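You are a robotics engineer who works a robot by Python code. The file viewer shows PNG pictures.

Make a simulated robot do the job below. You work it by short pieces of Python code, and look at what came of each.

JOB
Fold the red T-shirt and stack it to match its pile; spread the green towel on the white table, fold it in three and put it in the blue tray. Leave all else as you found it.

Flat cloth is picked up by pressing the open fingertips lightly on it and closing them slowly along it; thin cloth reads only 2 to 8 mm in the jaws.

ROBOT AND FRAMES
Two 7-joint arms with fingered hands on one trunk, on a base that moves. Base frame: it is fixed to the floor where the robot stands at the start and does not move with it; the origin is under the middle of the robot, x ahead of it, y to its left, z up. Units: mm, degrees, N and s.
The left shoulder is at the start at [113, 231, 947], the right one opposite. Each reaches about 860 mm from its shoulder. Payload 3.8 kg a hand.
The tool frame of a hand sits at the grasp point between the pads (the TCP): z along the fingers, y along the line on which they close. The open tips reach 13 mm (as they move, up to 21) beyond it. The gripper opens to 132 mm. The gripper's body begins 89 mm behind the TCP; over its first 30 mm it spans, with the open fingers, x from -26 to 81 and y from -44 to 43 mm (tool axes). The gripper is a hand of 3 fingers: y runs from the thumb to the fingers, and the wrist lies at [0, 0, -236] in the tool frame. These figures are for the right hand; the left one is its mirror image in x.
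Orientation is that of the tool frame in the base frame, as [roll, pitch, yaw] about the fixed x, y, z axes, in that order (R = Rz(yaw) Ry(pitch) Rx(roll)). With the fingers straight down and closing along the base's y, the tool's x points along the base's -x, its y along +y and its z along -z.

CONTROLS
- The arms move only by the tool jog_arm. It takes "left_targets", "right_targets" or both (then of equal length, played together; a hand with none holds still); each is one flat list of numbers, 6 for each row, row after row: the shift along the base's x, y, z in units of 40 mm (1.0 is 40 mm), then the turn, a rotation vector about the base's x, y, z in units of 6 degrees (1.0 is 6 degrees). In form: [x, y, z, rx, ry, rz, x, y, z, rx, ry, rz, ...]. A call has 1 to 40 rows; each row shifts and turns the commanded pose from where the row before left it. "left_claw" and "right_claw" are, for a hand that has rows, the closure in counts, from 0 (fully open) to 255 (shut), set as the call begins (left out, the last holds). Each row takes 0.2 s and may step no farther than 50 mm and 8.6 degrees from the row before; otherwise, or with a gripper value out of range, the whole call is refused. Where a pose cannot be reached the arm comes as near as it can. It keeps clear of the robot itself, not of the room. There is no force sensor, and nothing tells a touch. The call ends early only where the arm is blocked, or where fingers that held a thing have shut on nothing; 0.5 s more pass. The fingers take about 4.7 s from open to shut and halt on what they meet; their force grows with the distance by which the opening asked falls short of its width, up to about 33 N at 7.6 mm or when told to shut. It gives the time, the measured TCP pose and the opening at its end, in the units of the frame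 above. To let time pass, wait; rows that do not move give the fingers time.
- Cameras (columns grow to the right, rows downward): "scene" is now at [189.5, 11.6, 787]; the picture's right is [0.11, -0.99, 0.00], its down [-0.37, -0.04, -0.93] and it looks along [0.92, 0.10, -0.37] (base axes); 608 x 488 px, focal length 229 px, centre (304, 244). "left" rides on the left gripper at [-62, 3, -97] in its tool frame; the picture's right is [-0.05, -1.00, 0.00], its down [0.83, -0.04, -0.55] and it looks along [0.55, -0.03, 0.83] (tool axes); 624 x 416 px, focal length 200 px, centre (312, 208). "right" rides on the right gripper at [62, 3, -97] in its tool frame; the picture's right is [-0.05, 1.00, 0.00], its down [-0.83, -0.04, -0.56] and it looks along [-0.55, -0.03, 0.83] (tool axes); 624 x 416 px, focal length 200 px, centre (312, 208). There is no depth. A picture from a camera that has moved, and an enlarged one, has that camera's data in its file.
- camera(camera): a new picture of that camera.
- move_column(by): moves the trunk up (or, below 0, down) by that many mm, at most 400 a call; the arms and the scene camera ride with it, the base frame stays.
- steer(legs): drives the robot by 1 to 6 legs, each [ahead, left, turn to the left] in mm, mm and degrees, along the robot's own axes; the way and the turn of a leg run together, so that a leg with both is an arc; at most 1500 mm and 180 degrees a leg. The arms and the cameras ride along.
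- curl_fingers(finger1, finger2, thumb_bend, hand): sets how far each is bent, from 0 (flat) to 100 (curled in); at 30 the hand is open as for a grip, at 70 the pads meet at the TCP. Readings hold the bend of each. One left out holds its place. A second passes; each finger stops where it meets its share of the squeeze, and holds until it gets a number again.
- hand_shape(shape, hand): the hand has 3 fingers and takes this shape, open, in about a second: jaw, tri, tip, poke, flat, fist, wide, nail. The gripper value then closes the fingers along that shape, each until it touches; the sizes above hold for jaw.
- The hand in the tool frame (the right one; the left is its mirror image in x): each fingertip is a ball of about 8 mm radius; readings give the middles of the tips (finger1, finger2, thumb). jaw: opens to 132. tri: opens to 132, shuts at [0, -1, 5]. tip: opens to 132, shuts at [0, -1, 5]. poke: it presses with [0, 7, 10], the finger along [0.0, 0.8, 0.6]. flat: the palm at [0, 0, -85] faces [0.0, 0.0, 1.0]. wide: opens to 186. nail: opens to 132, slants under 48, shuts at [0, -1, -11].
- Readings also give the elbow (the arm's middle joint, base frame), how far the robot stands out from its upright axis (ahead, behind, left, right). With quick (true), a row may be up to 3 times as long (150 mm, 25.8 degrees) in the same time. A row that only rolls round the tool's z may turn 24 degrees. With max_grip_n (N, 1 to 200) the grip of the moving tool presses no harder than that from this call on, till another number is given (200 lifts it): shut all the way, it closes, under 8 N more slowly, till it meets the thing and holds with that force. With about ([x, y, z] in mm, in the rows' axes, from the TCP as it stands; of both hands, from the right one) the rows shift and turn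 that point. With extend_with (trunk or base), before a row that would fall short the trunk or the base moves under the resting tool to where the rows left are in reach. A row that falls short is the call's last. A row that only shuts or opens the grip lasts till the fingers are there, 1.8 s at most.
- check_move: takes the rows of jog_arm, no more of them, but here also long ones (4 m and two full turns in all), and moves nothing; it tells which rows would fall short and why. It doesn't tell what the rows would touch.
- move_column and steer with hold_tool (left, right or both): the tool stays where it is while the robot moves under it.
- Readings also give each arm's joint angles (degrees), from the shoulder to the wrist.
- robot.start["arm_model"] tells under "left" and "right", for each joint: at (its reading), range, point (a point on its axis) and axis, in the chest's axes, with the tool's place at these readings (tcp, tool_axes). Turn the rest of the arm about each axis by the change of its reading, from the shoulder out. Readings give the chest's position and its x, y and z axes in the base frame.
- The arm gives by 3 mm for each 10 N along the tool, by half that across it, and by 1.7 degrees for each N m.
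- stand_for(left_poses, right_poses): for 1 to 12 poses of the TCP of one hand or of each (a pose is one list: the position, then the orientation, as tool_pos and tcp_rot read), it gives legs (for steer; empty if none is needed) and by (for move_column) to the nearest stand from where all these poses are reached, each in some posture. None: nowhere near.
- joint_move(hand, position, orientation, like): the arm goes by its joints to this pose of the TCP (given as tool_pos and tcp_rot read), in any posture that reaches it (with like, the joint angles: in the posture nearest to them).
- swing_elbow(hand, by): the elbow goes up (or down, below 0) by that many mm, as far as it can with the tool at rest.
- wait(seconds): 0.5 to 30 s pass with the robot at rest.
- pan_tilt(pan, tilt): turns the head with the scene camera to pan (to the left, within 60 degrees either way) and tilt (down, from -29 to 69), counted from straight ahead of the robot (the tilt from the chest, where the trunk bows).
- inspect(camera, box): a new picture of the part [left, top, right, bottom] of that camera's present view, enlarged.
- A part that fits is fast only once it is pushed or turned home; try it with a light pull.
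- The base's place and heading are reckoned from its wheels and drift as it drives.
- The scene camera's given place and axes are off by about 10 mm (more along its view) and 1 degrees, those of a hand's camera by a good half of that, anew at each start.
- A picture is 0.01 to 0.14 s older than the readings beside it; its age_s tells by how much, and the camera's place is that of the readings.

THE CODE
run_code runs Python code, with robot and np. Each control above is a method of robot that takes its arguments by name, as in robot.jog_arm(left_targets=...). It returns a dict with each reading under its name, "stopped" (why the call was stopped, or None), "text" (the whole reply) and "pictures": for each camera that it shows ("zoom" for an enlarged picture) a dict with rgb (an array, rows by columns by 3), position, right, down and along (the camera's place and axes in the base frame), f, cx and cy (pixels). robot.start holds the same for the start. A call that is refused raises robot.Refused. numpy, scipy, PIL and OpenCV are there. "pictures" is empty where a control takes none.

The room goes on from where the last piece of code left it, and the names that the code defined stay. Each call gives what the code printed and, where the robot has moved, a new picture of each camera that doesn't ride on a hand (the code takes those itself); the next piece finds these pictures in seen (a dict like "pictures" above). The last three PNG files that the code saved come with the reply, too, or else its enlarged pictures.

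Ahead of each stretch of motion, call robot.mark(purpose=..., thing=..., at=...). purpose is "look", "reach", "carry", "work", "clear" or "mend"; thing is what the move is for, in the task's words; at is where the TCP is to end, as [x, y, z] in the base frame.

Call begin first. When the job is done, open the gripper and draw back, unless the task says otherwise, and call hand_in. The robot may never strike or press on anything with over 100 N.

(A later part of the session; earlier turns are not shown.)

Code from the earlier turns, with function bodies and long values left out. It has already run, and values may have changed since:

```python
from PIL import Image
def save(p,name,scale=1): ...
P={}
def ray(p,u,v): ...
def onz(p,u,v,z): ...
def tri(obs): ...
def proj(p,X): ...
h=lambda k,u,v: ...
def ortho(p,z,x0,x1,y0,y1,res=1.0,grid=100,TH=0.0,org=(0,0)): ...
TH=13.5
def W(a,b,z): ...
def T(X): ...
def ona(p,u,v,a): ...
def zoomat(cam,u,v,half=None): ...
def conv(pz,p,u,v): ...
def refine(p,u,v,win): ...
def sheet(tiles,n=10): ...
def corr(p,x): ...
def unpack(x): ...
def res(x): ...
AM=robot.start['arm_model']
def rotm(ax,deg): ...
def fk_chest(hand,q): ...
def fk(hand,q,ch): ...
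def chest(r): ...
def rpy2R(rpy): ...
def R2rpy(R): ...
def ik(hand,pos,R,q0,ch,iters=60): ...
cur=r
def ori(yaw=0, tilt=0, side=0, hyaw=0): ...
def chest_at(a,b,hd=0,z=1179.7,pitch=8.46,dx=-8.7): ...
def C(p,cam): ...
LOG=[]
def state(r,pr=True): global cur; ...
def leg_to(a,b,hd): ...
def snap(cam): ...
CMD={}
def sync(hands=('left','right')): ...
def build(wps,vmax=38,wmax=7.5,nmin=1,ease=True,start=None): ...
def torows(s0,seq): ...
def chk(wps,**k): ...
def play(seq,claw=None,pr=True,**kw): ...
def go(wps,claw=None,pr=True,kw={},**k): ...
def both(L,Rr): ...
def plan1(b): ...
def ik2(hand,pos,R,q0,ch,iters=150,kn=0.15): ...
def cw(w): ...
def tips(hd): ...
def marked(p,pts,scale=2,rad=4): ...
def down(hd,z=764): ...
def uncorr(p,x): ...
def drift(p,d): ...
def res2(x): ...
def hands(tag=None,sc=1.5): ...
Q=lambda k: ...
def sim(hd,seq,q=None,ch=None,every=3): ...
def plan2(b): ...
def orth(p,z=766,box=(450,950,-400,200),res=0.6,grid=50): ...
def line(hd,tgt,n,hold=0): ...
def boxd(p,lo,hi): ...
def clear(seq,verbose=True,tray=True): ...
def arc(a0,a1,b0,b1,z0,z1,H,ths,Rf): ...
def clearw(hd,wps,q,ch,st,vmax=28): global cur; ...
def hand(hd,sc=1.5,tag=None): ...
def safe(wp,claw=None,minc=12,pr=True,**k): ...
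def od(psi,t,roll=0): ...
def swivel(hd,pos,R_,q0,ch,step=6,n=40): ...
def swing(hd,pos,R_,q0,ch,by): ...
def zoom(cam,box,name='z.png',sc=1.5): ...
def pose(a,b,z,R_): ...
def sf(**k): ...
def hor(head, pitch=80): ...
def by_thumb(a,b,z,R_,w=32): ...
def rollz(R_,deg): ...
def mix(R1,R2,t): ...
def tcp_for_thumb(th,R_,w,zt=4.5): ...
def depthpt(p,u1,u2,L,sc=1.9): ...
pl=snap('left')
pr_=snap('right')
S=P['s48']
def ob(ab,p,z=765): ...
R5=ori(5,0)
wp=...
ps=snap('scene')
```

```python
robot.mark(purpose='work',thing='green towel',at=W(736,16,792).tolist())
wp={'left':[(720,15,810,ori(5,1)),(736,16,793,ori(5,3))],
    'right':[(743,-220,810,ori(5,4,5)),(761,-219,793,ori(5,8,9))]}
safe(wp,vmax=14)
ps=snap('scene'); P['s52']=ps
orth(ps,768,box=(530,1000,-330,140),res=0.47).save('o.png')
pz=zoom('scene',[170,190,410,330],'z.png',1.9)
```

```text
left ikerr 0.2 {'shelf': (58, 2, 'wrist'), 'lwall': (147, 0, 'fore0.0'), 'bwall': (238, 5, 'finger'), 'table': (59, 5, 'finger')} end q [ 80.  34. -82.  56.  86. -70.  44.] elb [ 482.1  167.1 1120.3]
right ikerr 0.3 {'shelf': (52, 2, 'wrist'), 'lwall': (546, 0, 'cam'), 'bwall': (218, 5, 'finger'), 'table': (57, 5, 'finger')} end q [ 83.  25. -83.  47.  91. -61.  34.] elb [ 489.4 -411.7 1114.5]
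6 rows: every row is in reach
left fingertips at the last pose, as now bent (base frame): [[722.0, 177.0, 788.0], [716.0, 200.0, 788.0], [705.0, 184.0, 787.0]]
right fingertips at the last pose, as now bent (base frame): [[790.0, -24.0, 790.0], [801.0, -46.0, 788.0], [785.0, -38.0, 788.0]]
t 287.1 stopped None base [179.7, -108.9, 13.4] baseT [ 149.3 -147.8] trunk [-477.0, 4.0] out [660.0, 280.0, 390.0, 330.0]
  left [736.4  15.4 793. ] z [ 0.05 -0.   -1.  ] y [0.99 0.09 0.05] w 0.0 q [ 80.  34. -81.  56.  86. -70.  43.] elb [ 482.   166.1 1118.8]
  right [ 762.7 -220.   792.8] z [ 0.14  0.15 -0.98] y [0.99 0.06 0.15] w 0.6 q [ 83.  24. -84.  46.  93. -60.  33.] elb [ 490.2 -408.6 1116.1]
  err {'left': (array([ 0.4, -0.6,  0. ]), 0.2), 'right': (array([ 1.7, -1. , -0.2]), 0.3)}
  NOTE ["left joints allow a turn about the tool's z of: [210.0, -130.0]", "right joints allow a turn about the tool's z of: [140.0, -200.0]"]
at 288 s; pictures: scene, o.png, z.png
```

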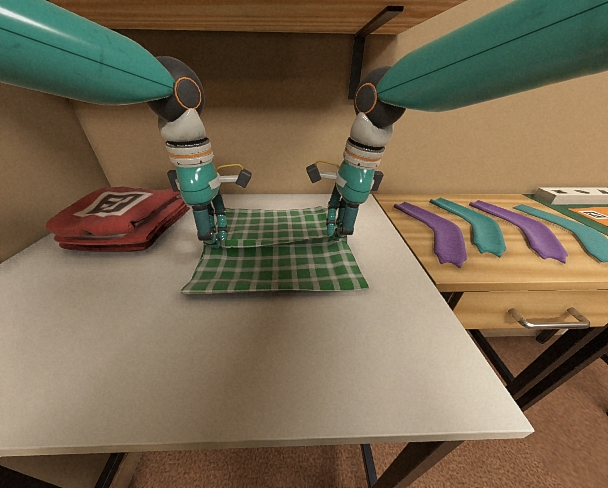

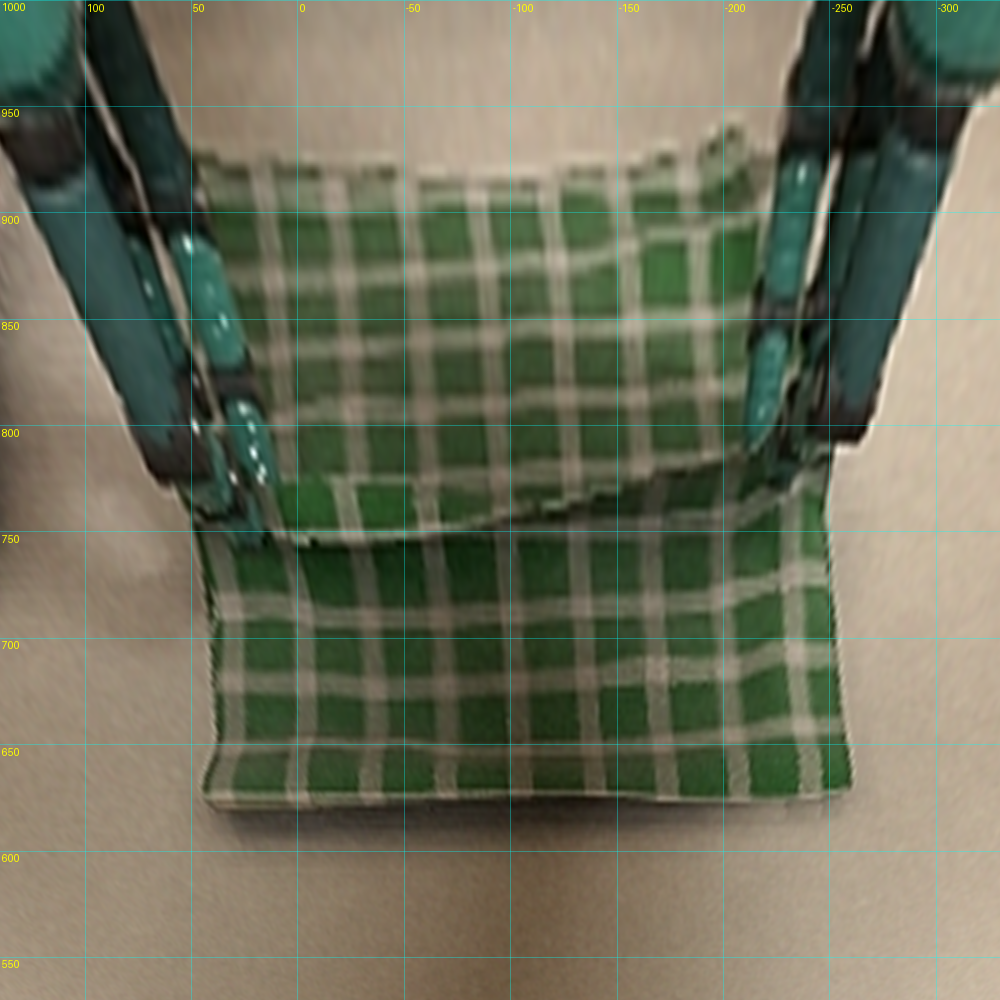

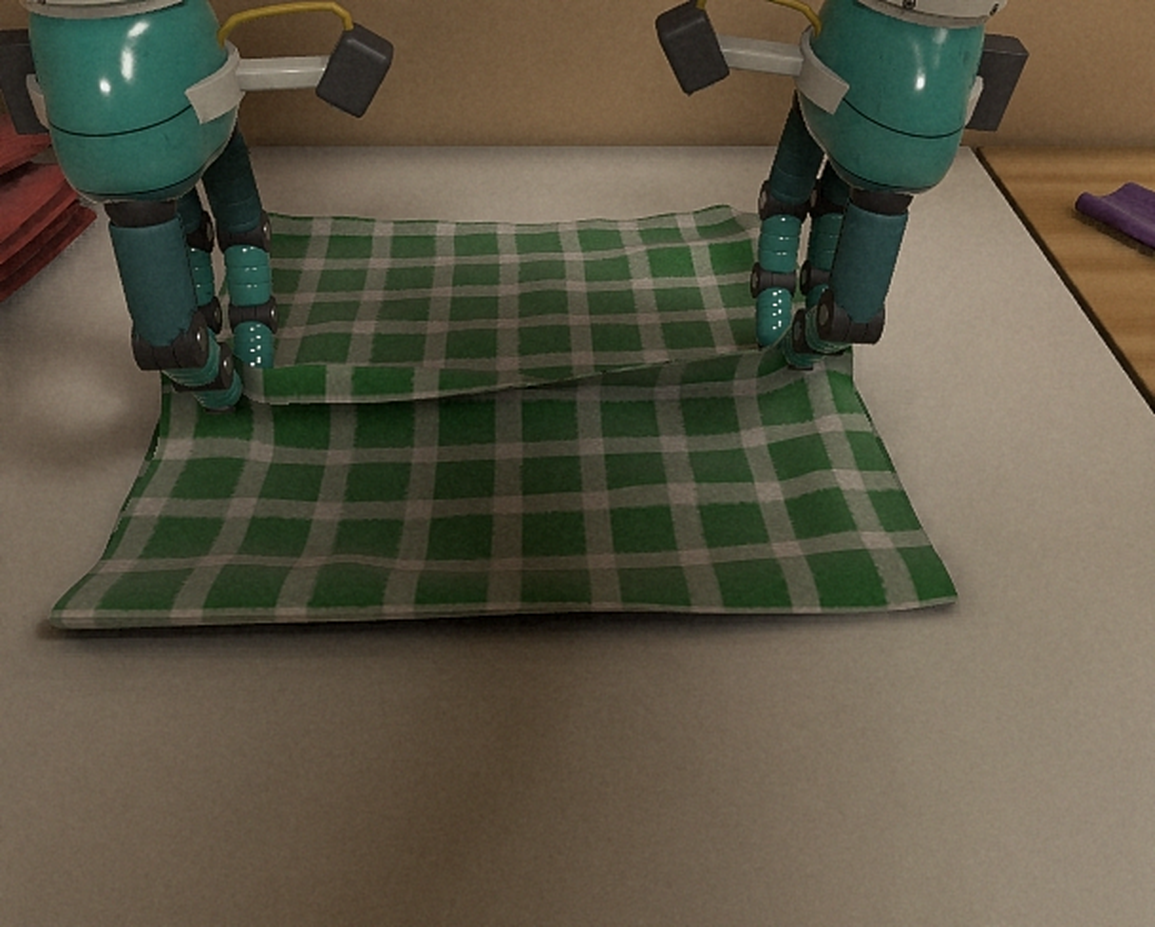

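```python
A0,B0=325,-55
da,db=A0-149.3,B0+147.8
ch0=chest(cur); ch1=chest_at(A0,B0)
pre={'left':[(760,18,795,ori(5,5)),(750,0,822,ori(5,12)),(895-da,35-db,828,ori(5,22))],
     'right':[(785,-217,795,ori(5,13,10)),(770,-235,822,ori(5,17,7)),(905-da,-197-db,828,ori(5,22))]}
for hd,b_,a_ in (('left',35,914),('right',-197,925)):
    print('==',hd)
    q,st=clearw(hd,pre[hd],np.array(cur[hd+'_joint angles'],float),ch0,CMD[hd])
    # rigid drive
    for f in (0.5,0.75,1.0):
        stf=(st[0]+W(da*f,db*f,0),st[1]); 
        old=cur; cur=dict(cur); chf=chest_at(149.3+da*f,-147.8+db*f); cur[hd+'_joint angles']=q; cur['chest position']=chf[0]; cur['chest axes']=chf[1].T
        clear({hd:[stf]}); cur=old
    q,st=clearw(hd,[(a_-3,b_,795,ori(5,9)),(a_,b_,774,ori(5,0)),(a_-17,b_,774,ori(5,0))],q,ch1,stf,vmax=10)
    q,st=clearw(hd,[(a_-75,b_-6,838,ori(5,20)),(a_-145,b_-12,885,ori(5,28)),(a_-210,b_-18,850,ori(5,12)),(a_-265,b_-23,800,ori(5,-5))],q,ch1,st,vmax=22)
```

```text
== left
left ikerr 0.2 {'shelf': (58, 2, 'wrist'), 'lwall': (149, 4, 'fore0.0'), 'bwall': (216, 1, 'finger'), 'table': (60, 0, 'finger')} end q [ 84.  39. -86.  85.  62. -64.  78.] elb [ 482.1  183.2 1143.5]
   left 0 [748.1  17.8 793.3] err 0 [ 81.  33. -81.  52.  86. -70.  41.] elb [ 483.9  157.9 1117.8] wr [ 732.8   17.7 1029.2]
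   left 4 [733.3 -31.1 827. ] err 0 [ 83.  40. -85.  79.  69. -63.  68.] elb [ 480.3  189.3 1144.2] wr [ 660.2  -31.1 1051.9]
   left 6 [719.3 -57.8 828. ] err 0 [ 84.  39. -86.  85.  62. -64.  78.] elb [ 482.1  183.2 1143.5] wr [ 630.7  -57.8 1047.2]
left ikerr 0.1 {'shelf': (55, 0, 'wrist'), 'lwall': (105, 0, 'fore0.0'), 'bwall': (186, 0, 'finger'), 'table': (80, 0, 'finger')} end q [ 84.  39. -86.  86.  62. -64.  79.] elb [ 576.   233.4 1143.3]
left ikerr 0.1 {'shelf': (31, 0, 'fore0.8'), 'lwall': (81, 0, 'fore0.0'), 'bwall': (142, 0, 'finger'), 'table': (80, 0, 'finger')} end q [ 84.  39. -86.  86.  62. -64.  79.] elb [ 619.9  256.6 1143.3]
left ikerr 0.1 {'shelf': (2, 0, 'fore0.6'), 'lwall': (58, 0, 'fore0.0'), 'bwall': (98, 0, 'finger'), 'table': (80, 0, 'finger')} end q [ 84.  39. -86.  86.  62. -64.  79.] elb [ 663.8  279.8 1143.3]
left ikerr 0.2 {'shelf': (-4, 3, 'fore0.4'), 'lwall': (61, 0, 'fore0.0'), 'bwall': (58, 6, 'finger'), 'table': (38, 7, 'finger')} end q [ 82.  24. -83.  50.  86. -72.  48.] elb [ 670.1  205.4 1105.3]
   left 0 [897.   35.  825.3] err 0 [ 84.  38. -86.  85.  63. -64.  77.] elb [ 664.6  276.6 1141.9] wr [ 812.6   35.  1046.2]
   left 4 [911.2  35.  794.2] err 0 [ 83.  30. -84.  62.  79. -67.  57.] elb [ 670.9  232.3 1120.9] wr [ 875.4   35.  1028. ]
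   left 8 [901.8  35.  774. ] err 0 [ 82.  23. -82.  48.  87. -72.  46.] elb [ 670.3  199.4 1104.6] wr [ 901.7   34.9 1010.4]
   left 9 [897.  35. 774.] err 0 [ 82.  24. -83.  50.  86. -72.  48.] elb [ 670.1  205.4 1105.3] wr [ 896.9   35.  1010.4]
left ikerr 0.2 {'shelf': (0, 2, 'fore0.6'), 'lwall': (28, 8, 'fore0.0'), 'bwall': (80, 0, 'finger'), 'table': (45, 0, 'finger')} end q [ 80.  41. -89. 114.  77. -74.  96.] elb [ 654.2  297.1 1124.7]
   left 0 [892.6  34.5 780.1] err 0 [ 82.  27. -83.  56.  85. -71.  52.] elb [ 670.3  219.3 1111. ] wr [ 885.5   34.4 1016.4]
   left 4 [839.3  29.  837.8] err 0 [ 85.  42. -88.  99.  61. -68.  88.] elb [ 660.7  294.3 1157.4] wr [ 758.6   29.  1060.1]
   left 8 [769.6  23.1 885. ] err 0 [ 88.  46. -89. 122.  51. -79. 107.] elb [ 656.1  310.  1178.1] wr [ 658.8   23.1 1093.8]
   left 12 [696.6  16.3 844.7] err 0 [ 85.  44. -88. 121.  66. -77. 103.] elb [ 656.7  304.5 1157.6] wr [ 656.    16.3 1077.6]
   left 16 [649.  12. 800.] err 0 [ 80.  41. -89. 114.  77. -74.  96.] elb [ 654.2  297.1 1124.7] wr [ 669.5   12.  1035.6]
== right
right ikerr 0.2 {'shelf': (64, 2, 'wrist'), 'lwall': (558, 0, 'cam'), 'bwall': (199, 1, 'finger'), 'table': (55, 1, 'finger')} end q [ 88.  44. -96.  85.  68. -55.  66.] elb [ 477.  -505.7 1174. ]
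   right 0 [ 773.6 -217.3  793.3] err 0 [ 83.  23. -84.  44.  92. -59.  32.] elb [ 490.2 -403.4 1114.9] wr [ 733.2 -255.2 1023.2]
   right 4 [ 747.3 -264.9  827. ] err 0 [ 88.  40. -93.  77.  74. -54.  59.] elb [ 484.2 -483.  1164.1] wr [ 666.3 -275.8 1048.8]
   right 6 [ 729.3 -289.8  828. ] err 0 [ 88.  44. -96.  85.  68. -55.  66.] elb [ 477.  -505.7 1174. ] wr [ 640.6 -289.9 1047.2]
right ikerr 0.1 {'shelf': (49, 0, 'wrist'), 'lwall': (567, 0, 'cam'), 'bwall': (176, 0, 'finger'), 'table': (80, 0, 'finger')} end q [ 88.  45. -96.  87.  67. -55.  67.] elb [ 569.8 -462.3 1175.1]
right ikerr 0.1 {'shelf': (22, 0, 'fore0.8'), 'lwall': (544, 0, 'cam'), 'bwall': (132, 0, 'finger'), 'table': (80, 0, 'finger')} end q [ 88.  45. -96.  87.  67. -55.  67.] elb [ 613.8 -439.1 1175.1]
right ikerr 0.1 {'shelf': (-10, 0, 'fore0.6'), 'lwall': (521, 0, 'cam'), 'bwall': (88, 0, 'finger'), 'table': (80, 0, 'finger')} end q [ 88.  45. -96.  87.  67. -55.  67.] elb [ 657.7 -415.9 1175.1]
right ikerr 0.2 {'shelf': (-16, 4, 'fore0.4'), 'lwall': (521, 9, 'cam'), 'bwall': (47, 6, 'finger'), 'table': (38, 7, 'finger')} end q [ 84.  30. -91.  51.  95. -67.  33.] elb [ 671.3 -341.7 1122.4]
   right 0 [ 907.1 -197.   825.3] err 0 [ 88.  45. -95.  86.  69. -56.  65.] elb [ 658.9 -412.6 1173.1] wr [ 822.8 -197.1 1046.1]
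   right 4 [ 922.1 -197.   794.5] err 0 [ 86.  35. -93.  63.  88. -61.  43.] elb [ 669.8 -368.5 1143.4] wr [ 886.  -197.1 1028. ]
   right 8 [ 912.8 -197.   774. ] err 0 [ 84.  29. -90.  48.  96. -68.  31.] elb [ 671.8 -335.7 1120.5] wr [ 912.7 -197.1 1010.3]
   right 9 [ 908. -197.  774.] err 0 [ 84.  30. -91.  51.  95. -67.  33.] elb [ 671.3 -341.7 1122.4] wr [ 907.8 -197.1 1010.3]
right ikerr 0.1 {'shelf': (-13, 2, 'fore0.6'), 'lwall': (521, 0, 'cam'), 'bwall': (69, 0, 'finger'), 'table': (45, 0, 'finger')} end q [  87.   57. -102.  119.   80.  -62.   77.] elb [ 627.6 -472.8 1186.5]
   right 0 [ 903.6 -197.5  780.1] err 0 [ 84.  33. -91.  57.  93. -66.  37.] elb [ 670.4 -356.2 1130.9] wr [ 896.5 -197.6 1016.3]
   right 4 [ 850.3 -203.   837.8] err 0 [ 91.  51. -98. 101.  65. -58.  75.] elb [ 647.2 -439.7 1195.7] wr [ 769.7 -203.1 1060. ]
   right 8 [ 780.6 -208.9  885. ] err 0 [ 93.  59. -99. 126.  50. -67.  94.] elb [ 624.2 -475.6 1221.4] wr [ 669.9 -209.1 1093.8]
   right 12 [ 707.6 -215.7  844.7] err 0 [  91.   60. -100.  125.   67.  -64.   87.] elb [ 622.8 -478.7 1212.9] wr [ 667.  -215.8 1077.5]
   right 16 [ 660. -220.  800.] err 0 [  87.   57. -102.  119.   80.  -62.   77.] elb [ 627.6 -472.8 1186.5] wr [ 680.5 -220.1 1035.5]
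at 288 s; pictures: none, as the robot has not moved
```

```python
ims=[]
for k in ('l33','l34','l35','l36','l44','l45'):
    print(k,T(P[k]['position']))
    ims.append(orth(P[k],1190,box=(740,1080,-60,440),res=0.8,grid=50))
w,h_=ims[0].size
im=Image.new('RGB',(2*w,3*h_))
for i,a in enumerate(ims): im.paste(a,((i%2)*w,(i//2)*h_))
im.save('o.png')
```

```text
l33 [ 620.1  -28.8 1194.5]
l34 [ 592.1  -22.8 1194.4]
l35 [ 578.1  -58.3 1298.9]
l36 [ 459.5  -55.9 1293.3]
l44 [ 471.7  -63.5 1302.2]
l45 [ 439.3  -58.  1357.7]
at 288 s; pictures: o.png
```

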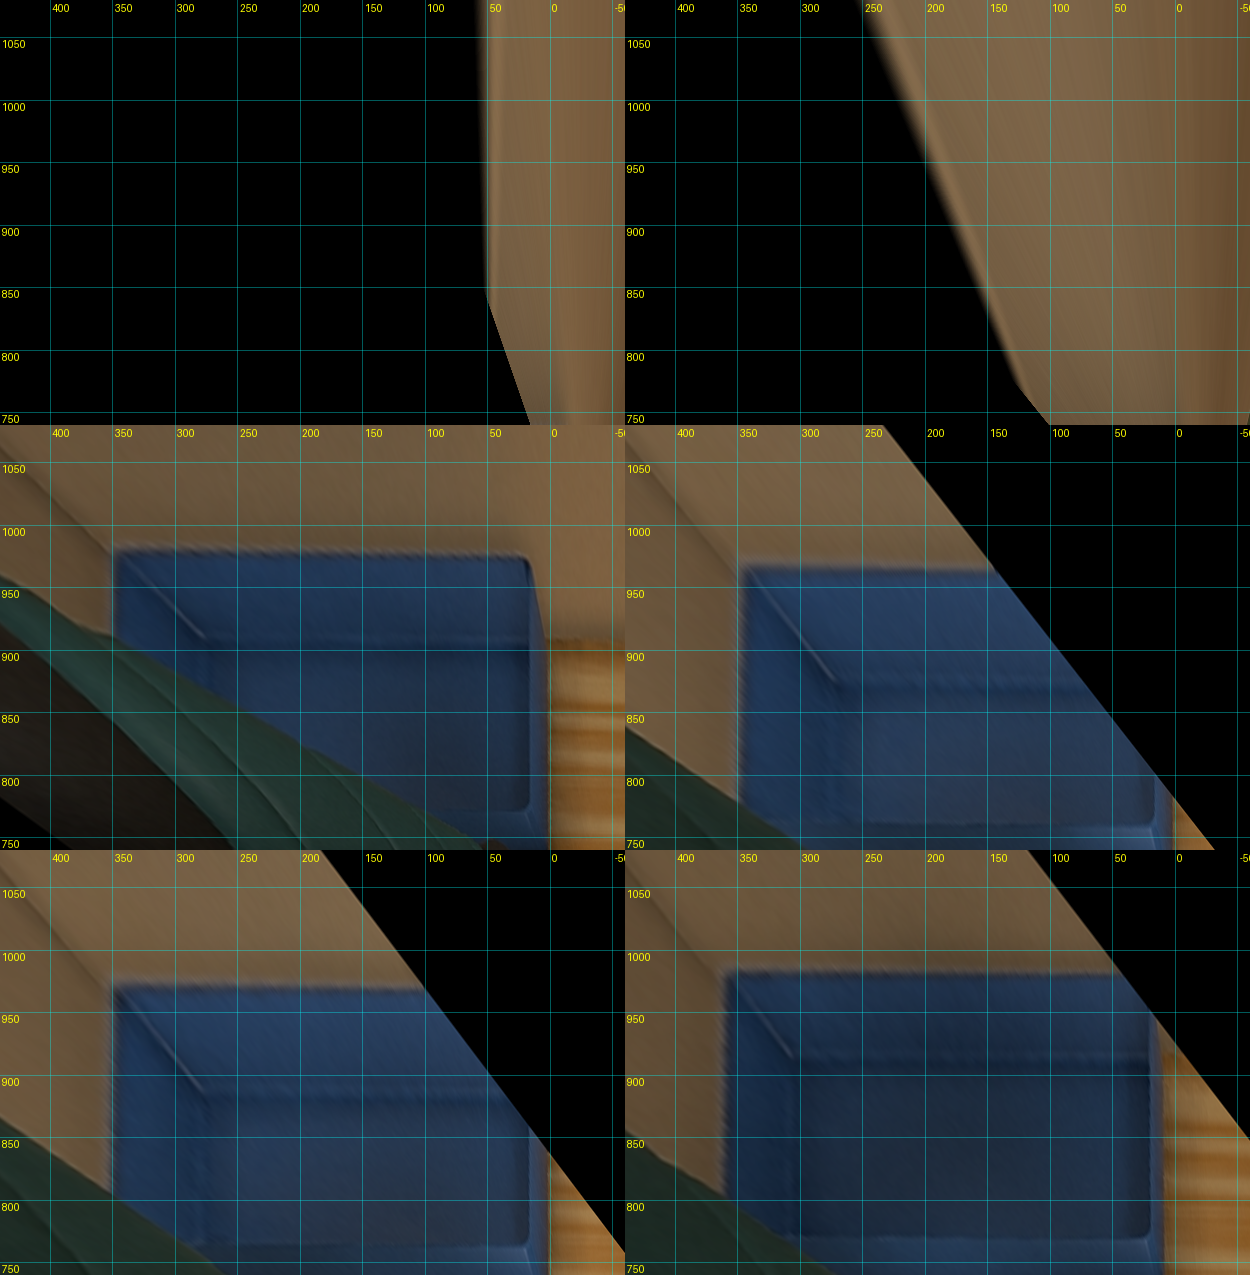

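```python
st=robot.start
print({k:v for k,v in st.items() if k in ('chest position','chest axes','trunk travel left (down, up)','stands out','robot x, y, heading') or 'head' in k})
print({k:v for k,v in cur.items() if k in ('chest position','chest axes','trunk travel left (down, up)','stands out') or 'head' in k})
print(st['pictures']['scene']['position'], AM['left']['point'][:2])
R5=ori(5,0)
sf(left_poses=[pose(914,35,774,R5),pose(650,12,795,R5)],right_poses=[pose(925,-197,774,R5),pose(665,-220,795,R5)])
```

```text
{'trunk travel left (down, up)': [-226.0, 256.0], 'robot x, y, heading': [-3.5, -0.7, 0.1], 'stands out': [630.0, 300.0, 360.0, 450.0], 'chest position': [68.8, -0.0, 932.2], 'chest axes': [[0.8019, 0.0, -0.5975], [0.0, 1.0, 0.0], [0.5975, 0.0, 0.8019]], 'head pan, tilt': [6.2, 22.0]}
{'trunk travel left (down, up)': [-477.0, 4.0], 'robot x, y, heading': [179.7, -108.9, 13.4], 'stands out': [660.0, 280.0, 390.0, 330.0], 'chest position': [165.2, -114.3, 1180.2], 'chest axes': [[0.9626, 0.2301, -0.143], [-0.2325, 0.9726, 0.0], [0.1391, 0.0332, 0.9897]], 'head pan, tilt': [-0.1, 35.0]}
[189.5  11.6 787. ] [[20.0, 173.9, 0.0], [26.2, 231.1, 38.1]]
legs: [[225.0, 150.0, 0.0]]
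by: -100.0
  -> [374.6   1.8   0. ] -0.09999999999999964
at 288 s; pictures: scene
```

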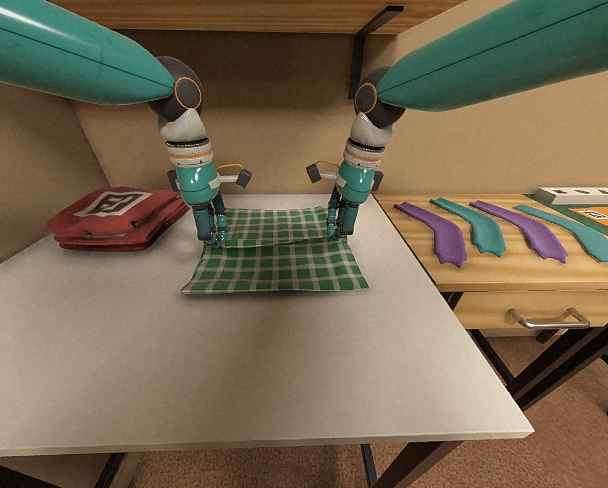

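```python
print(sorted({(round(T([*r['robot x, y, heading'][:2],0])[0]),round(T([*r['robot x, y, heading'][:2],0])[1]),round(r['robot x, y, heading'][2]-TH)) for r in LOG}))
ks=[k for k in P if k[0] in 'lr' and k[1:].isdigit()]
# which stored hand pictures see the robot's waist
sc=[]
for k in ks:
    p=P[k]; X=W(149+50,-148,760); uv=proj(p,X); zc=(X-np.array(p['position']))@np.array(p['along'])
    if zc>0 and -50<uv[0]<674 and -50<uv[1]<466: sc.append(k); print(k,T(p['position']),uv.round())
im=Image.new('RGB',(1248,832))
for i,k in enumerate(['l43','l45','r45','r49']): im.paste(Image.fromarray(np.asarray(P[k]['rgb']).astype(np.uint8)),((i%2)*624,(i//2)*416))
im.save('o.png')
```

```text
[(111, -149, 0), (115, -150, 0), (149, -148, 0), (173, -150, 0), (187, -150, 28), (187, -149, 28), (194, -201, -22), (197, -201, 0)]
l0 [ 654.  130. 1069.] [463. 276.]
r0 [ 267.1 -156.8 1042.8] [302.  -8.]
l1 [ 656.   129.2 1315.6] [417. 215.]
r1 [ 269.1 -157.8 1290.5] [307.  34.]
l2 [ 715.   130.5 1322.9] [378. 242.]
l27 [ 550.7   54.9 1162.1] [572. 416.]
l36 [ 459.5  -55.9 1293.3] [566.  21.]
l42 [ 561.6 -130.8  916.5] [592. 256.]
l44 [ 471.7  -63.5 1302.2] [574.  28.]
r44 [ 453.6 -156.8 1285.5] [ 37. -23.]
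l45 [ 439.3  -58.  1357.7] [528.  28.]
r45 [ 421.9 -152.1 1341.4] [98.  1.]
at 288 s; pictures: o.png
```

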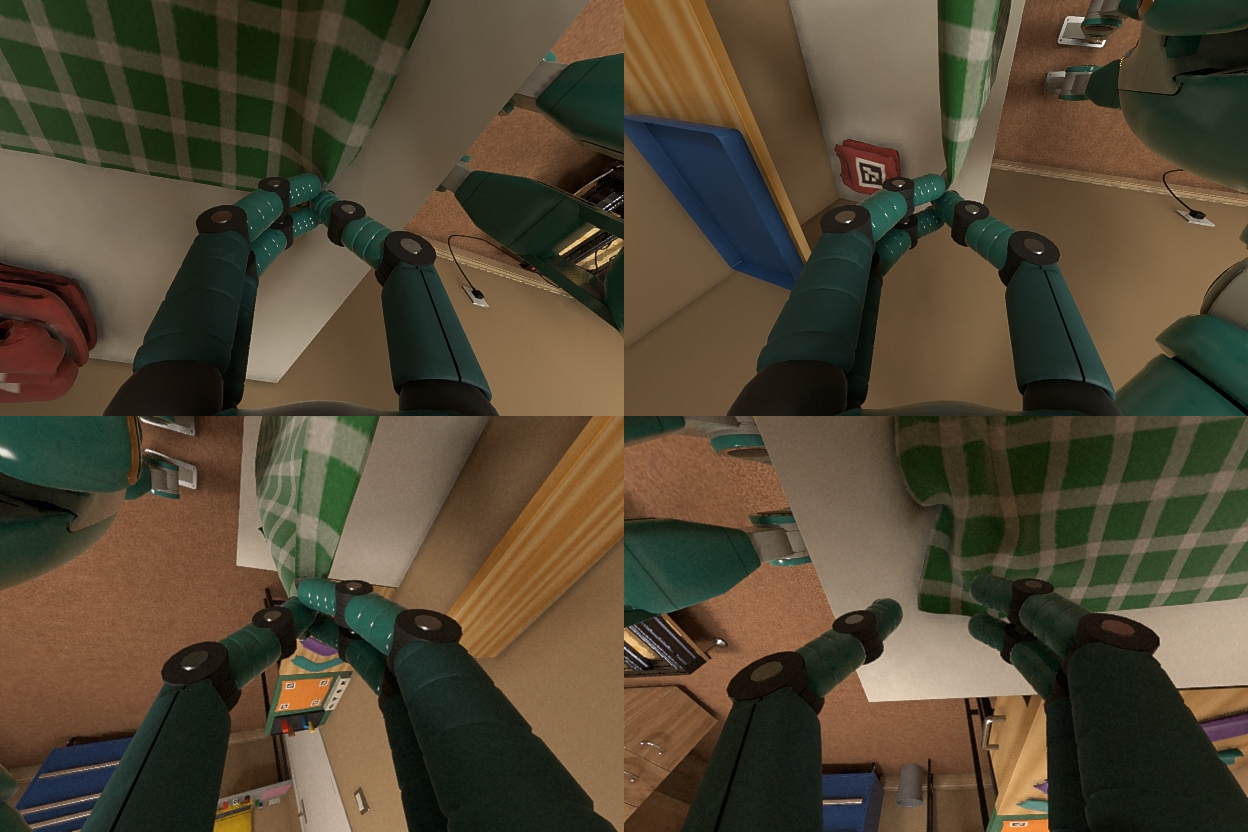

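```python
robot.mark(purpose='clear',thing='green towel',at=W(772,-23,826).tolist())
def turn(hd,tgt,R1,n,hold=0):
    p0,R0=CMD[hd]; p1=W(*tgt)
    s=[(p0+(p1-p0)*(i+1)/n,mix(R0,R1,(i+1)/n)) for i in range(n)]
    return s+[s[-1]]*hold
sq={'left':turn('left',(764,18.5,791),ori(5,7),6,1),'right':turn('right',(785,-217,793),ori(5,15,10),6,1)}
clear(sq)
play(sq,claw={'left':cw(32),'right':cw(32)},max_grip_n=12,pr=False)
safe({'left':[(772,14,815,ori(5,13)),(772,-23,826,ori(5,20))],'right':[(787,-222,817,ori(5,19,8)),(782,-255,826,ori(5,20))]},vmax=25)
ps=snap('scene'); P['s53']=ps
orth(ps,768,box=(530,1000,-330,140),res=0.47).save('o.png')
pz=zoom('scene',[170,190,410,330],'z.png',1.9)
hands('53',1.3)
```

```text
left ikerr 0.1 {'shelf': (64, 4, 'wrist'), 'lwall': (173, 0, 'fore0.0'), 'bwall': (214, 6, 'finger'), 'table': (57, 5, 'finger')} end q [ 80.  32. -81.  50.  84. -67.  41.] elb [ 484.2  154.1 1115.7]
right ikerr 0.3 {'shelf': (70, 0, 'wrist'), 'lwall': (558, 5, 'cam'), 'bwall': (201, 6, 'finger'), 'table': (50, 5, 'finger')} end q [ 83.  25. -85.  49.  88. -53.  38.] elb [ 489.6 -414.9 1115.6]
  NOTE ["left joints allow a turn about the tool's z of: [210.0, -130.0]", "right joints allow a turn about the tool's z of: [130.0, -200.0]"]
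left ikerr 0.3 {'shelf': (56, 1, 'wrist'), 'lwall': (159, 2, 'fore0.0'), 'bwall': (212, 1, 'finger'), 'table': (64, 0, 'finger')} end q [ 83.  37. -84.  69.  70. -61.  61.] elb [ 483.9  173.8 1136.9]
right ikerr 0.1 {'shelf': (64, 2, 'wrist'), 'lwall': (558, 0, 'cam'), 'bwall': (201, 0, 'finger'), 'table': (58, 0, 'finger')} end q [ 88.  32. -92.  63.  77. -56.  51.] elb [ 492.8 -442.3 1153. ]
5 rows: every row is in reach
left fingertips at the last pose, as now bent (base frame): [[784.0, 154.0, 830.0], [776.0, 176.0, 829.0], [736.0, 150.0, 814.0]]
right fingertips at the last pose, as now bent (base frame): [[841.0, -47.0, 829.0], [848.0, -70.0, 829.0], [801.0, -73.0, 813.0]]
t 290.8 stopped None base [179.7, -108.9, 13.4] baseT [ 149.3 -147.8] trunk [-477.0, 4.0] out [680.0, 280.0, 400.0, 370.0]
  left [772.7 -23.7 825.9] z [ 0.34 -0.   -0.94] y [0.94 0.09 0.34] w 32.4 q [ 84.  36. -85.  68.  72. -60.  61.] elb [ 485.4  171.6 1139.9]
  right [ 784.1 -256.2  825.6] z [ 0.34  0.   -0.94] y [0.94 0.09 0.34] w 32.4 q [ 89.  32. -92.  62.  79. -56.  50.] elb [ 493.7 -440.4 1153.9]
  err {'left': (array([ 0.7, -0.7, -0.1]), 0.2), 'right': (array([ 2.1, -1.2, -0.4]), 0.3)}
  NOTE ["left joints allow a turn about the tool's z of: [230.0, -180.0]", "right joints allow a turn about the tool's z of: [120.0, -220.0]"]
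at 291 s; pictures: scene, o.png, z.png, h.png
```

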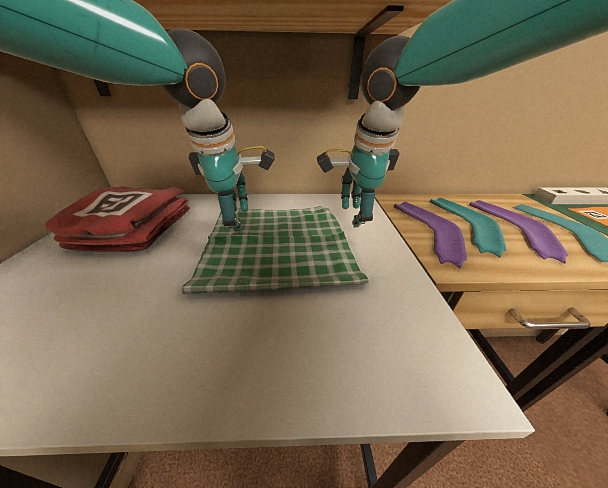

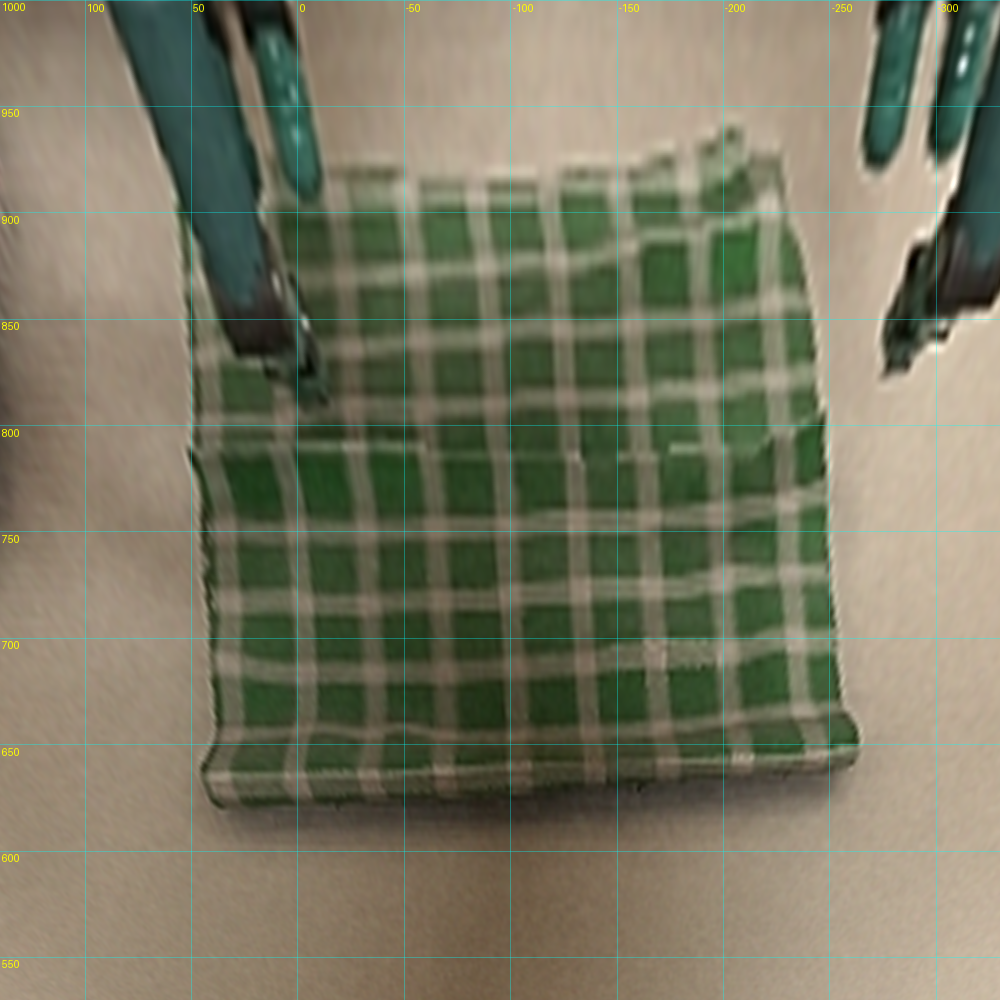

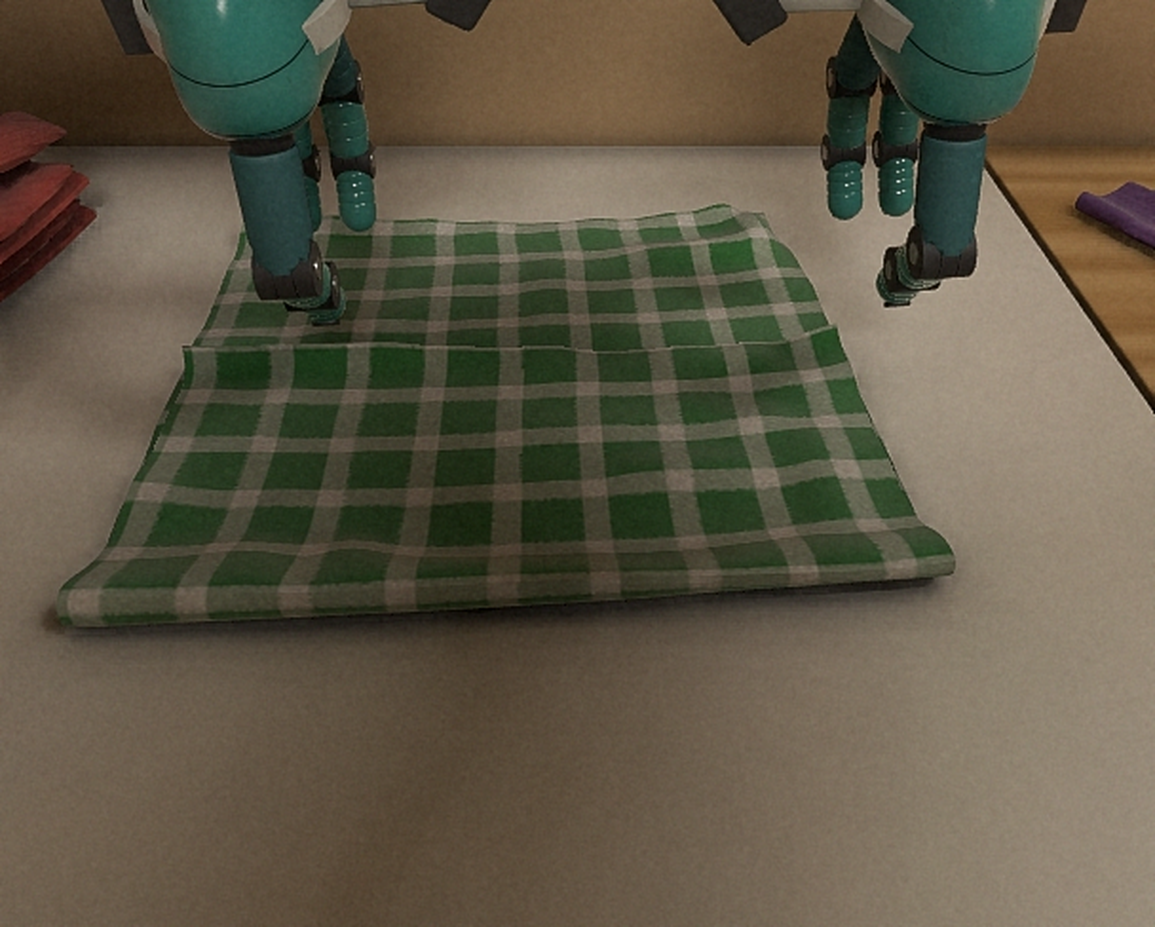

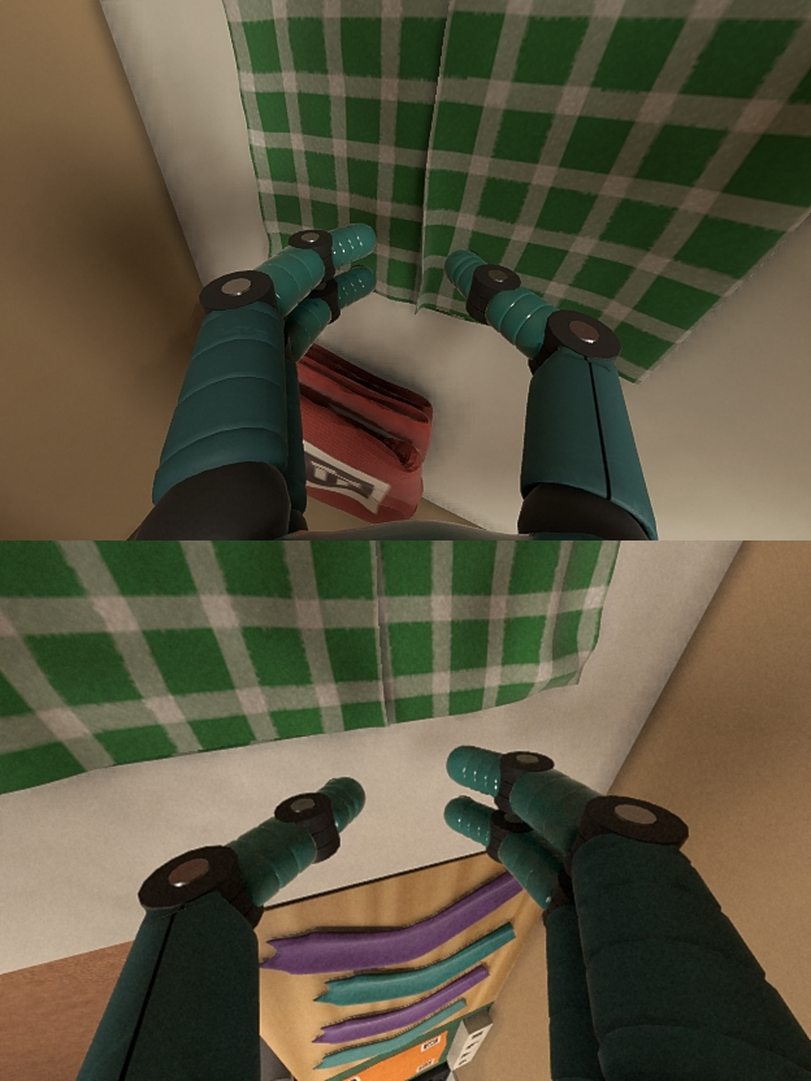

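```python
robot.mark(purpose='reach',thing='green towel',at=W(914,35,774).tolist())
r=state(robot.move_column(by=-100,hold_tool='both')); sync()
print(r['text'][:300])
cp,cR=chest(cur); x,y,h_=cur['robot x, y, heading']; Rz=rotm([0,0,1],-h_); rel=Rz@(cp-np.array([x,y,0])); pit=np.degrees(np.arcsin(-(Rz@cR)[2,0])); print(rel,pit)
def simall(A0,B0):
    a0,b0=T([x,y,0])[:2]; da,db=A0-a0,B0-b0
    ch1=(cp+W(da,db,0),cR)
    for hd,b_,a_ in (('left',35,914),('right',-197,925)):
        print('==',hd)
        q=np.array(cur[hd+'_joint angles'],float); stf=(CMD[hd][0]+W(da,db,0),CMD[hd][1])
        q,st=clearw(hd,[(a_-3,b_,795,ori(5,9)),(a_,b_,774,ori(5,0)),(a_-17,b_,774,ori(5,0))],q,ch1,stf,vmax=10)
        q,st=clearw(hd,[(a_-75,b_-6,838,ori(5,20)),(a_-145,b_-12,885,ori(5,28)),(a_-210,b_-18,850,ori(5,12)),(a_-260,b_-23,800,ori(5,-3))],q,ch1,st,vmax=22)
simall(272,-90)
```

```text
t 293.0 stopped None base [179.7, -108.9, 13.4] baseT [ 149.3 -147.8] trunk [-377.0, 104.0] out [680.0, 280.0, 440.0, 420.0]
  left [773.1 -23.2 827.5] z [ 0.34 -0.   -0.94] y [0.94 0.09 0.34] w 32.4 q [107.  54. -78.  93.  72. -75.  70.] elb [ 527.7  223.8 1083. ]
  right [ 783.6 -256.   826.3] z [ 0.34  0.   -0.94] y [0.94 0.09 0.34] w 32.4 q [113.  51. -86.  88.  77. -70.  61.] elb [ 536.3 -498.9 1105. ]
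time: 293.0
left_tool_pos: [757.2, 157.9, 827.5]
left_tcp_rot: [160.2, 1.8, 108.2]
left_gripper_width: 32.4
left_shape: jaw
left_bend: [61.0, 60.0, 60.0]
left_fingertips: [[-11.7, 24.9, 4.6], [12.1, 24.3, 4.8], [0.2, -24.7, 4.2]]
left_joint angles: [106.6, 54.3, -77.6, 92.6, 72.4, -74.6, 70.4]
left_
[  38.83   -1.85 1077.1 ] 26.493737947791985
== left
left ikerr 0.1 {'shelf': (20, 1, 'fore0.6'), 'lwall': (59, 0, 'fore0.0'), 'bwall': (58, 6, 'finger'), 'table': (38, 7, 'finger')} end q [105.  42. -77.  65.  89. -82.  51.] elb [ 669.6  224.8 1052.2]
   left 0 [897.7  34.6 824.8] err 0 [107.  54. -78.  91.  73. -75.  69.] elb [ 651.4  279.2 1081.6] wr [ 820.9   35.  1048.4]
   left 4 [911.2  35.  793.8] err 0 [106.  46. -77.  73.  83. -78.  56.] elb [ 665.   243.5 1064.3] wr [ 876.2   34.9 1027.6]
   left 8 [901.7  35.  774. ] err 0 [105.  42. -77.  63.  89. -82.  49.] elb [ 670.6  220.3 1051.8] wr [ 901.7   34.9 1010.4]
   left 9 [897.  35. 774.] err 0 [105.  42. -77.  65.  89. -82.  51.] elb [ 669.6  224.8 1052.2] wr [ 896.9   35.  1010.4]
left ikerr 0.1 {'shelf': (23, 4, 'wrist'), 'lwall': (19, 8, 'fore0.0'), 'bwall': (80, 0, 'finger'), 'table': (45, 0, 'finger')} end q [103.  59. -78. 125.  88. -83.  95.] elb [ 636.8  307.  1075.6]
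   left 0 [892.7  34.5 780. ] err 0 [105.  44. -77.  70.  87. -81.  53.] elb [ 667.2  234.7 1056.6] wr [ 885.7   34.4 1016.3]
   left 4 [840.   29.1 837.2] err 0 [107.  59. -78. 106.  72. -78.  80.] elb [ 640.2  300.8 1094.3] wr [ 760.2   29.1 1059.7]
   left 8 [771.3  23.2 884.9] err 0 [111.  64. -76. 128.  66. -85.  97.] elb [ 626.8  319.1 1120.3] wr [ 661.1   23.2 1094.1]
   left 12 [699.   16.5 846.3] err 0 [108.  62. -76. 129.  81. -85.  97.] elb [ 632.   313.5 1105.6] wr [ 655.3   16.5 1078.6]
   left 16 [654.  12. 800.] err 0 [103.  59. -78. 125.  88. -83.  95.] elb [ 636.8  307.  1075.6] wr [ 666.2   12.  1036.2]
== right
right ikerr 0.1 {'shelf': (8, 0, 'fore0.6'), 'lwall': (521, 9, 'cam'), 'bwall': (47, 6, 'finger'), 'table': (38, 7, 'finger')} end q [109.  38. -84.  58.  94. -79.  39.] elb [ 676.5 -378.5 1065.2]
   right 0 [ 908.2 -198.   823.7] err 0 [113.  50. -86.  86.  78. -70.  60.] elb [ 660.9 -437.7 1103.4] wr [ 831.6 -198.6 1047.3]
   right 4 [ 922.3 -197.   793.4] err 0 [111.  42. -85.  67.  89. -74.  45.] elb [ 673.1 -398.2 1080.2] wr [ 888.  -197.1 1027.2]
   right 8 [ 912.7 -197.   774. ] err 0 [109.  37. -84.  56.  95. -79.  38.] elb [ 677.2 -373.5 1064.2] wr [ 912.6 -197.1 1010.3]
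   right 9 [ 908. -197.  774.] err 0 [109.  38. -84.  58.  94. -79.  39.] elb [ 676.5 -378.5 1065.2] wr [ 907.8 -197.1 1010.3]
right ikerr 0.1 {'shelf': (12, 2, 'fore0.6'), 'lwall': (521, 0, 'cam'), 'bwall': (69, 0, 'finger'), 'table': (45, 0, 'finger')} end q [111.  64. -88. 125.  91. -75.  80.] elb [ 626.3 -504.6 1112.9]
   right 0 [ 903.7 -197.5  780. ] err 0 [110.  40. -85.  63.  93. -78.  42.] elb [ 674.6 -390.3 1071.1] wr [ 896.6 -197.6 1016.2]
   right 4 [ 851.  -202.9  837.2] err 0 [115.  57. -87. 103.  75. -72.  71.] elb [ 646.5 -467.7 1121. ] wr [ 771.3 -203.  1059.6]
   right 8 [ 782.3 -208.8  884.9] err 0 [119.  64. -86. 126.  68. -78.  87.] elb [ 623.6 -498.4 1151.1] wr [ 672.2 -208.9 1094. ]
   right 12 [ 710.  -215.5  846.3] err 0 [116.  65. -86. 127.  83. -77.  84.] elb [ 621.9 -504.9 1139.7] wr [ 666.3 -215.6 1078.5]
   right 16 [ 665. -220.  800.] err 0 [111.  64. -88. 125.  91. -75.  80.] elb [ 626.3 -504.6 1112.9] wr [ 677.3 -220.1 1036.1]
at 293 s; pictures: scene
```

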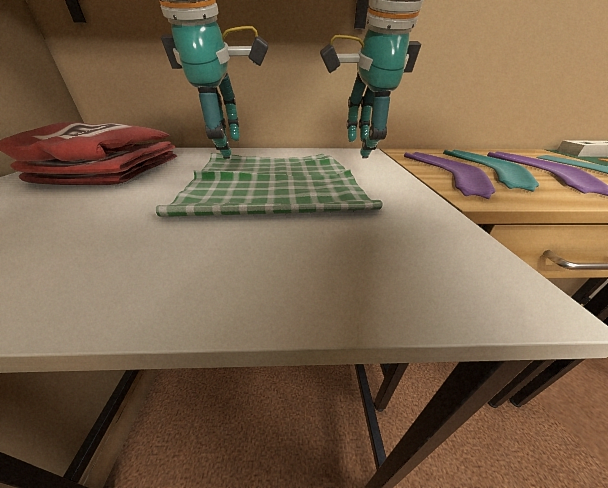

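```python
ps=snap('scene'); print('cam',T(ps['position']))
for k,pts_ in (('l45',[(495,70),(500,110),(497,90),(515,25)]),('r45',[(143,30),(127,70),(120,100),(90,135)])):
    for u,v in pts_:
        print(k,(u,v),[T(onz(P[k],u,v,z))[:2].round() for z in (1100,1000,900,800)])
R5=ori(5,0)
sf(left_poses=[pose(914,35,774,R5)],right_poses=[pose(925,-197,774,R5)])
def simall(A0,B0,sw=(0,0)):
    a0,b0=T([x,y,0])[:2]; da,db=A0-a0,B0-b0
    ch1=(cp+W(da,db,0),cR)
    for (hd,b_,a_),s_ in zip((('left',35,914),('right',-197,925)),sw):
        print('==',hd)
        q=np.array(cur[hd+'_joint angles'],float)
        if s_: q=swing(hd,*CMD[hd],q,(cp,cR),s_)[0]
        stf=(CMD[hd][0]+W(da,db,0),CMD[hd][1])
        q,st=clearw(hd,[(a_-6,b_,795,ori(5,11)),(a_,b_,774,ori(5,0)),(a_-17,b_,774,ori(5,0))],q,ch1,stf,vmax=10)
        q,st=clearw(hd,[(a_-75,b_-6,835,ori(5,24)),(a_-145,b_-12,885,ori(5,32)),(a_-210,b_-18,850,ori(5,14)),(a_-260,b_-23,800,ori(5,-3))],q,ch1,st,vmax=22)
simall(250,-100,(-50,-60))
```

```text
cam [ 350.6 -142.8  909.3]
l45 (495, 70) [array([345., -68.]), array([309., -72.]), array([272., -76.]), array([236., -80.])]
l45 (500, 110) [array([326., -37.]), array([282., -29.]), array([238., -21.]), array([194., -13.])]
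l45 (497, 90) [array([336., -53.]), array([296., -52.]), array([256., -50.]), array([216., -48.])]
l45 (515, 25) [array([346., -99.]), array([ 310., -114.]), array([ 273., -130.]), array([ 237., -146.])]
r45 (143, 30) [array([ 354., -159.]), array([ 326., -162.]), array([ 298., -165.]), array([ 270., -168.])]
r45 (127, 70) [array([ 338., -190.]), array([ 304., -206.]), array([ 269., -222.]), array([ 234., -238.])]
r45 (120, 100) [array([ 328., -216.]), array([ 290., -242.]), array([ 251., -268.]), array([ 212., -295.])]
r45 (90, 135) [array([ 299., -252.]), array([ 249., -294.]), array([ 198., -335.]), array([ 147., -377.])]
legs: [[225.0, 150.0, 0.0]]
by: 0.0
  -> [374.6   1.8   0. ] -0.09999999999999964
== left
left ikerr 0.2 {'shelf': (28, 0, 'wrist'), 'lwall': (69, 0, 'fore0.0'), 'bwall': (59, 7, 'finger'), 'table': (38, 8, 'finger')} end q [ 99.  38. -62.  56.  77. -89.  44.] elb [ 646.8  198.8 1020.8]
   left 0 [877.1  25.8 825.9] err 0 [ 96.  50. -61.  91.  65. -84.  65.] elb [ 625.4  269.1 1032.3] wr [ 799.    26.1 1049. ]
   left 4 [903.8  34.4 802.5] err 0 [ 97.  45. -62.  75.  70. -84.  55.] elb [ 635.9  241.6 1027.2] wr [ 851.6   34.4 1033.1]
   left 8 [910.8  35.  774. ] err 0 [101.  35. -62.  49.  77. -89.  40.] elb [ 650.5  181.9 1024.1] wr [ 910.6   34.9 1010.5]
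   left 10 [897.  35. 774.] err 0 [ 99.  38. -62.  56.  77. -89.  44.] elb [ 646.8  198.8 1020.8] wr [ 896.9   35.  1010.4]
left ikerr 0.2 {'shelf': (32, 3, 'wrist'), 'lwall': (21, 8, 'fore0.0'), 'bwall': (81, 0, 'finger'), 'table': (45, 0, 'finger')} end q [ 89.  55. -60. 121.  83. -96.  89.] elb [ 602.7  303.2 1011.6]
   left 0 [892.4  34.5 779.7] err 0 [ 98.  40. -62.  62.  76. -89.  47.] elb [ 643.7  212.7 1021.5] wr [ 883.8   34.4 1016. ]
   left 4 [838.5  28.9 835.5] err 0 [ 94.  56. -61. 106.  60. -85.  75.] elb [ 611.1  297.4 1035.4] wr [ 742.    28.9 1051.3]
   left 8 [771.1  23.2 884.9] err 0 [ 95.  61. -59. 127.  57. -94.  89.] elb [ 600.8  317.1 1054.5] wr [ 646.5   23.2 1085.9]
   left 12 [698.9  16.5 846.2] err 0 [ 93.  58. -58. 126.  74. -97.  91.] elb [ 603.9  310.  1040.1] wr [ 648.    16.5 1077.1]
   left 16 [654.  12. 800.] err 0 [ 89.  55. -60. 121.  83. -96.  89.] elb [ 602.7  303.2 1011.6] wr [ 666.2   12.  1036.2]
== right
right ikerr 0.3 {'shelf': (29, 0, 'wrist'), 'lwall': (521, 10, 'cam'), 'bwall': (48, 7, 'finger'), 'table': (38, 8, 'finger')} end q [104.  30. -66.  46.  79. -87.  32.] elb [ 654.2 -354.5 1029.5]
   right 0 [ 887.6 -206.9  824.8] err 0 [100.  47. -66.  86.  66. -82.  56.] elb [ 635.9 -450.9 1043.2] wr [ 809.6 -207.5 1047.9]
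   right 4 [ 914.8 -197.6  802.3] err 0 [102.  39. -66.  68.  71. -82.  45.] elb [ 648.3 -406.2 1036.7] wr [ 862.7 -197.8 1032.8]
   right 8 [ 921.7 -197.   774. ] err 0 [105.  26. -66.  37.  79. -87.  27.] elb [ 655.3 -331.3 1033.4] wr [ 921.5 -197.1 1010.4]
   right 10 [ 908. -197.  774.] err 0 [104.  30. -66.  46.  79. -87.  32.] elb [ 654.2 -354.5 1029.5] wr [ 907.7 -197.1 1010.3]
right ikerr 0.2 {'shelf': (31, 3, 'wrist'), 'lwall': (522, 0, 'cam'), 'bwall': (70, 0, 'finger'), 'table': (45, 0, 'finger')} end q [ 92.  57. -64. 119.  85. -92.  77.] elb [ 604.4 -510.1 1029.9]
   right 0 [ 903.4 -197.5  779.7] err 0 [103.  33. -66.  53.  78. -87.  37.] elb [ 652.8 -372.7 1030.1] wr [ 894.8 -197.6 1015.9]
   right 4 [ 849.5 -203.1  835.5] err 0 [ 99.  52. -67. 101.  62. -83.  67.] elb [ 626.6 -474.1 1046.9] wr [ 753.  -203.2 1051.2]
   right 8 [ 782.1 -208.8  884.9] err 0 [100.  58. -65. 123.  58. -91.  81.] elb [ 612.4 -504.  1068.5] wr [ 657.6 -208.9 1085.8]
   right 12 [ 709.9 -215.5  846.2] err 0 [ 97.  59. -63. 123.  75. -93.  80.] elb [ 608.2 -509.6 1056.3] wr [ 659.  -215.6 1077. ]
   right 16 [ 665. -220.  800.] err 0 [ 92.  57. -64. 119.  85. -92.  77.] elb [ 604.4 -510.1 1029.9] wr [ 677.3 -220.1 1036.1]
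at 293 s; pictures: scene
```

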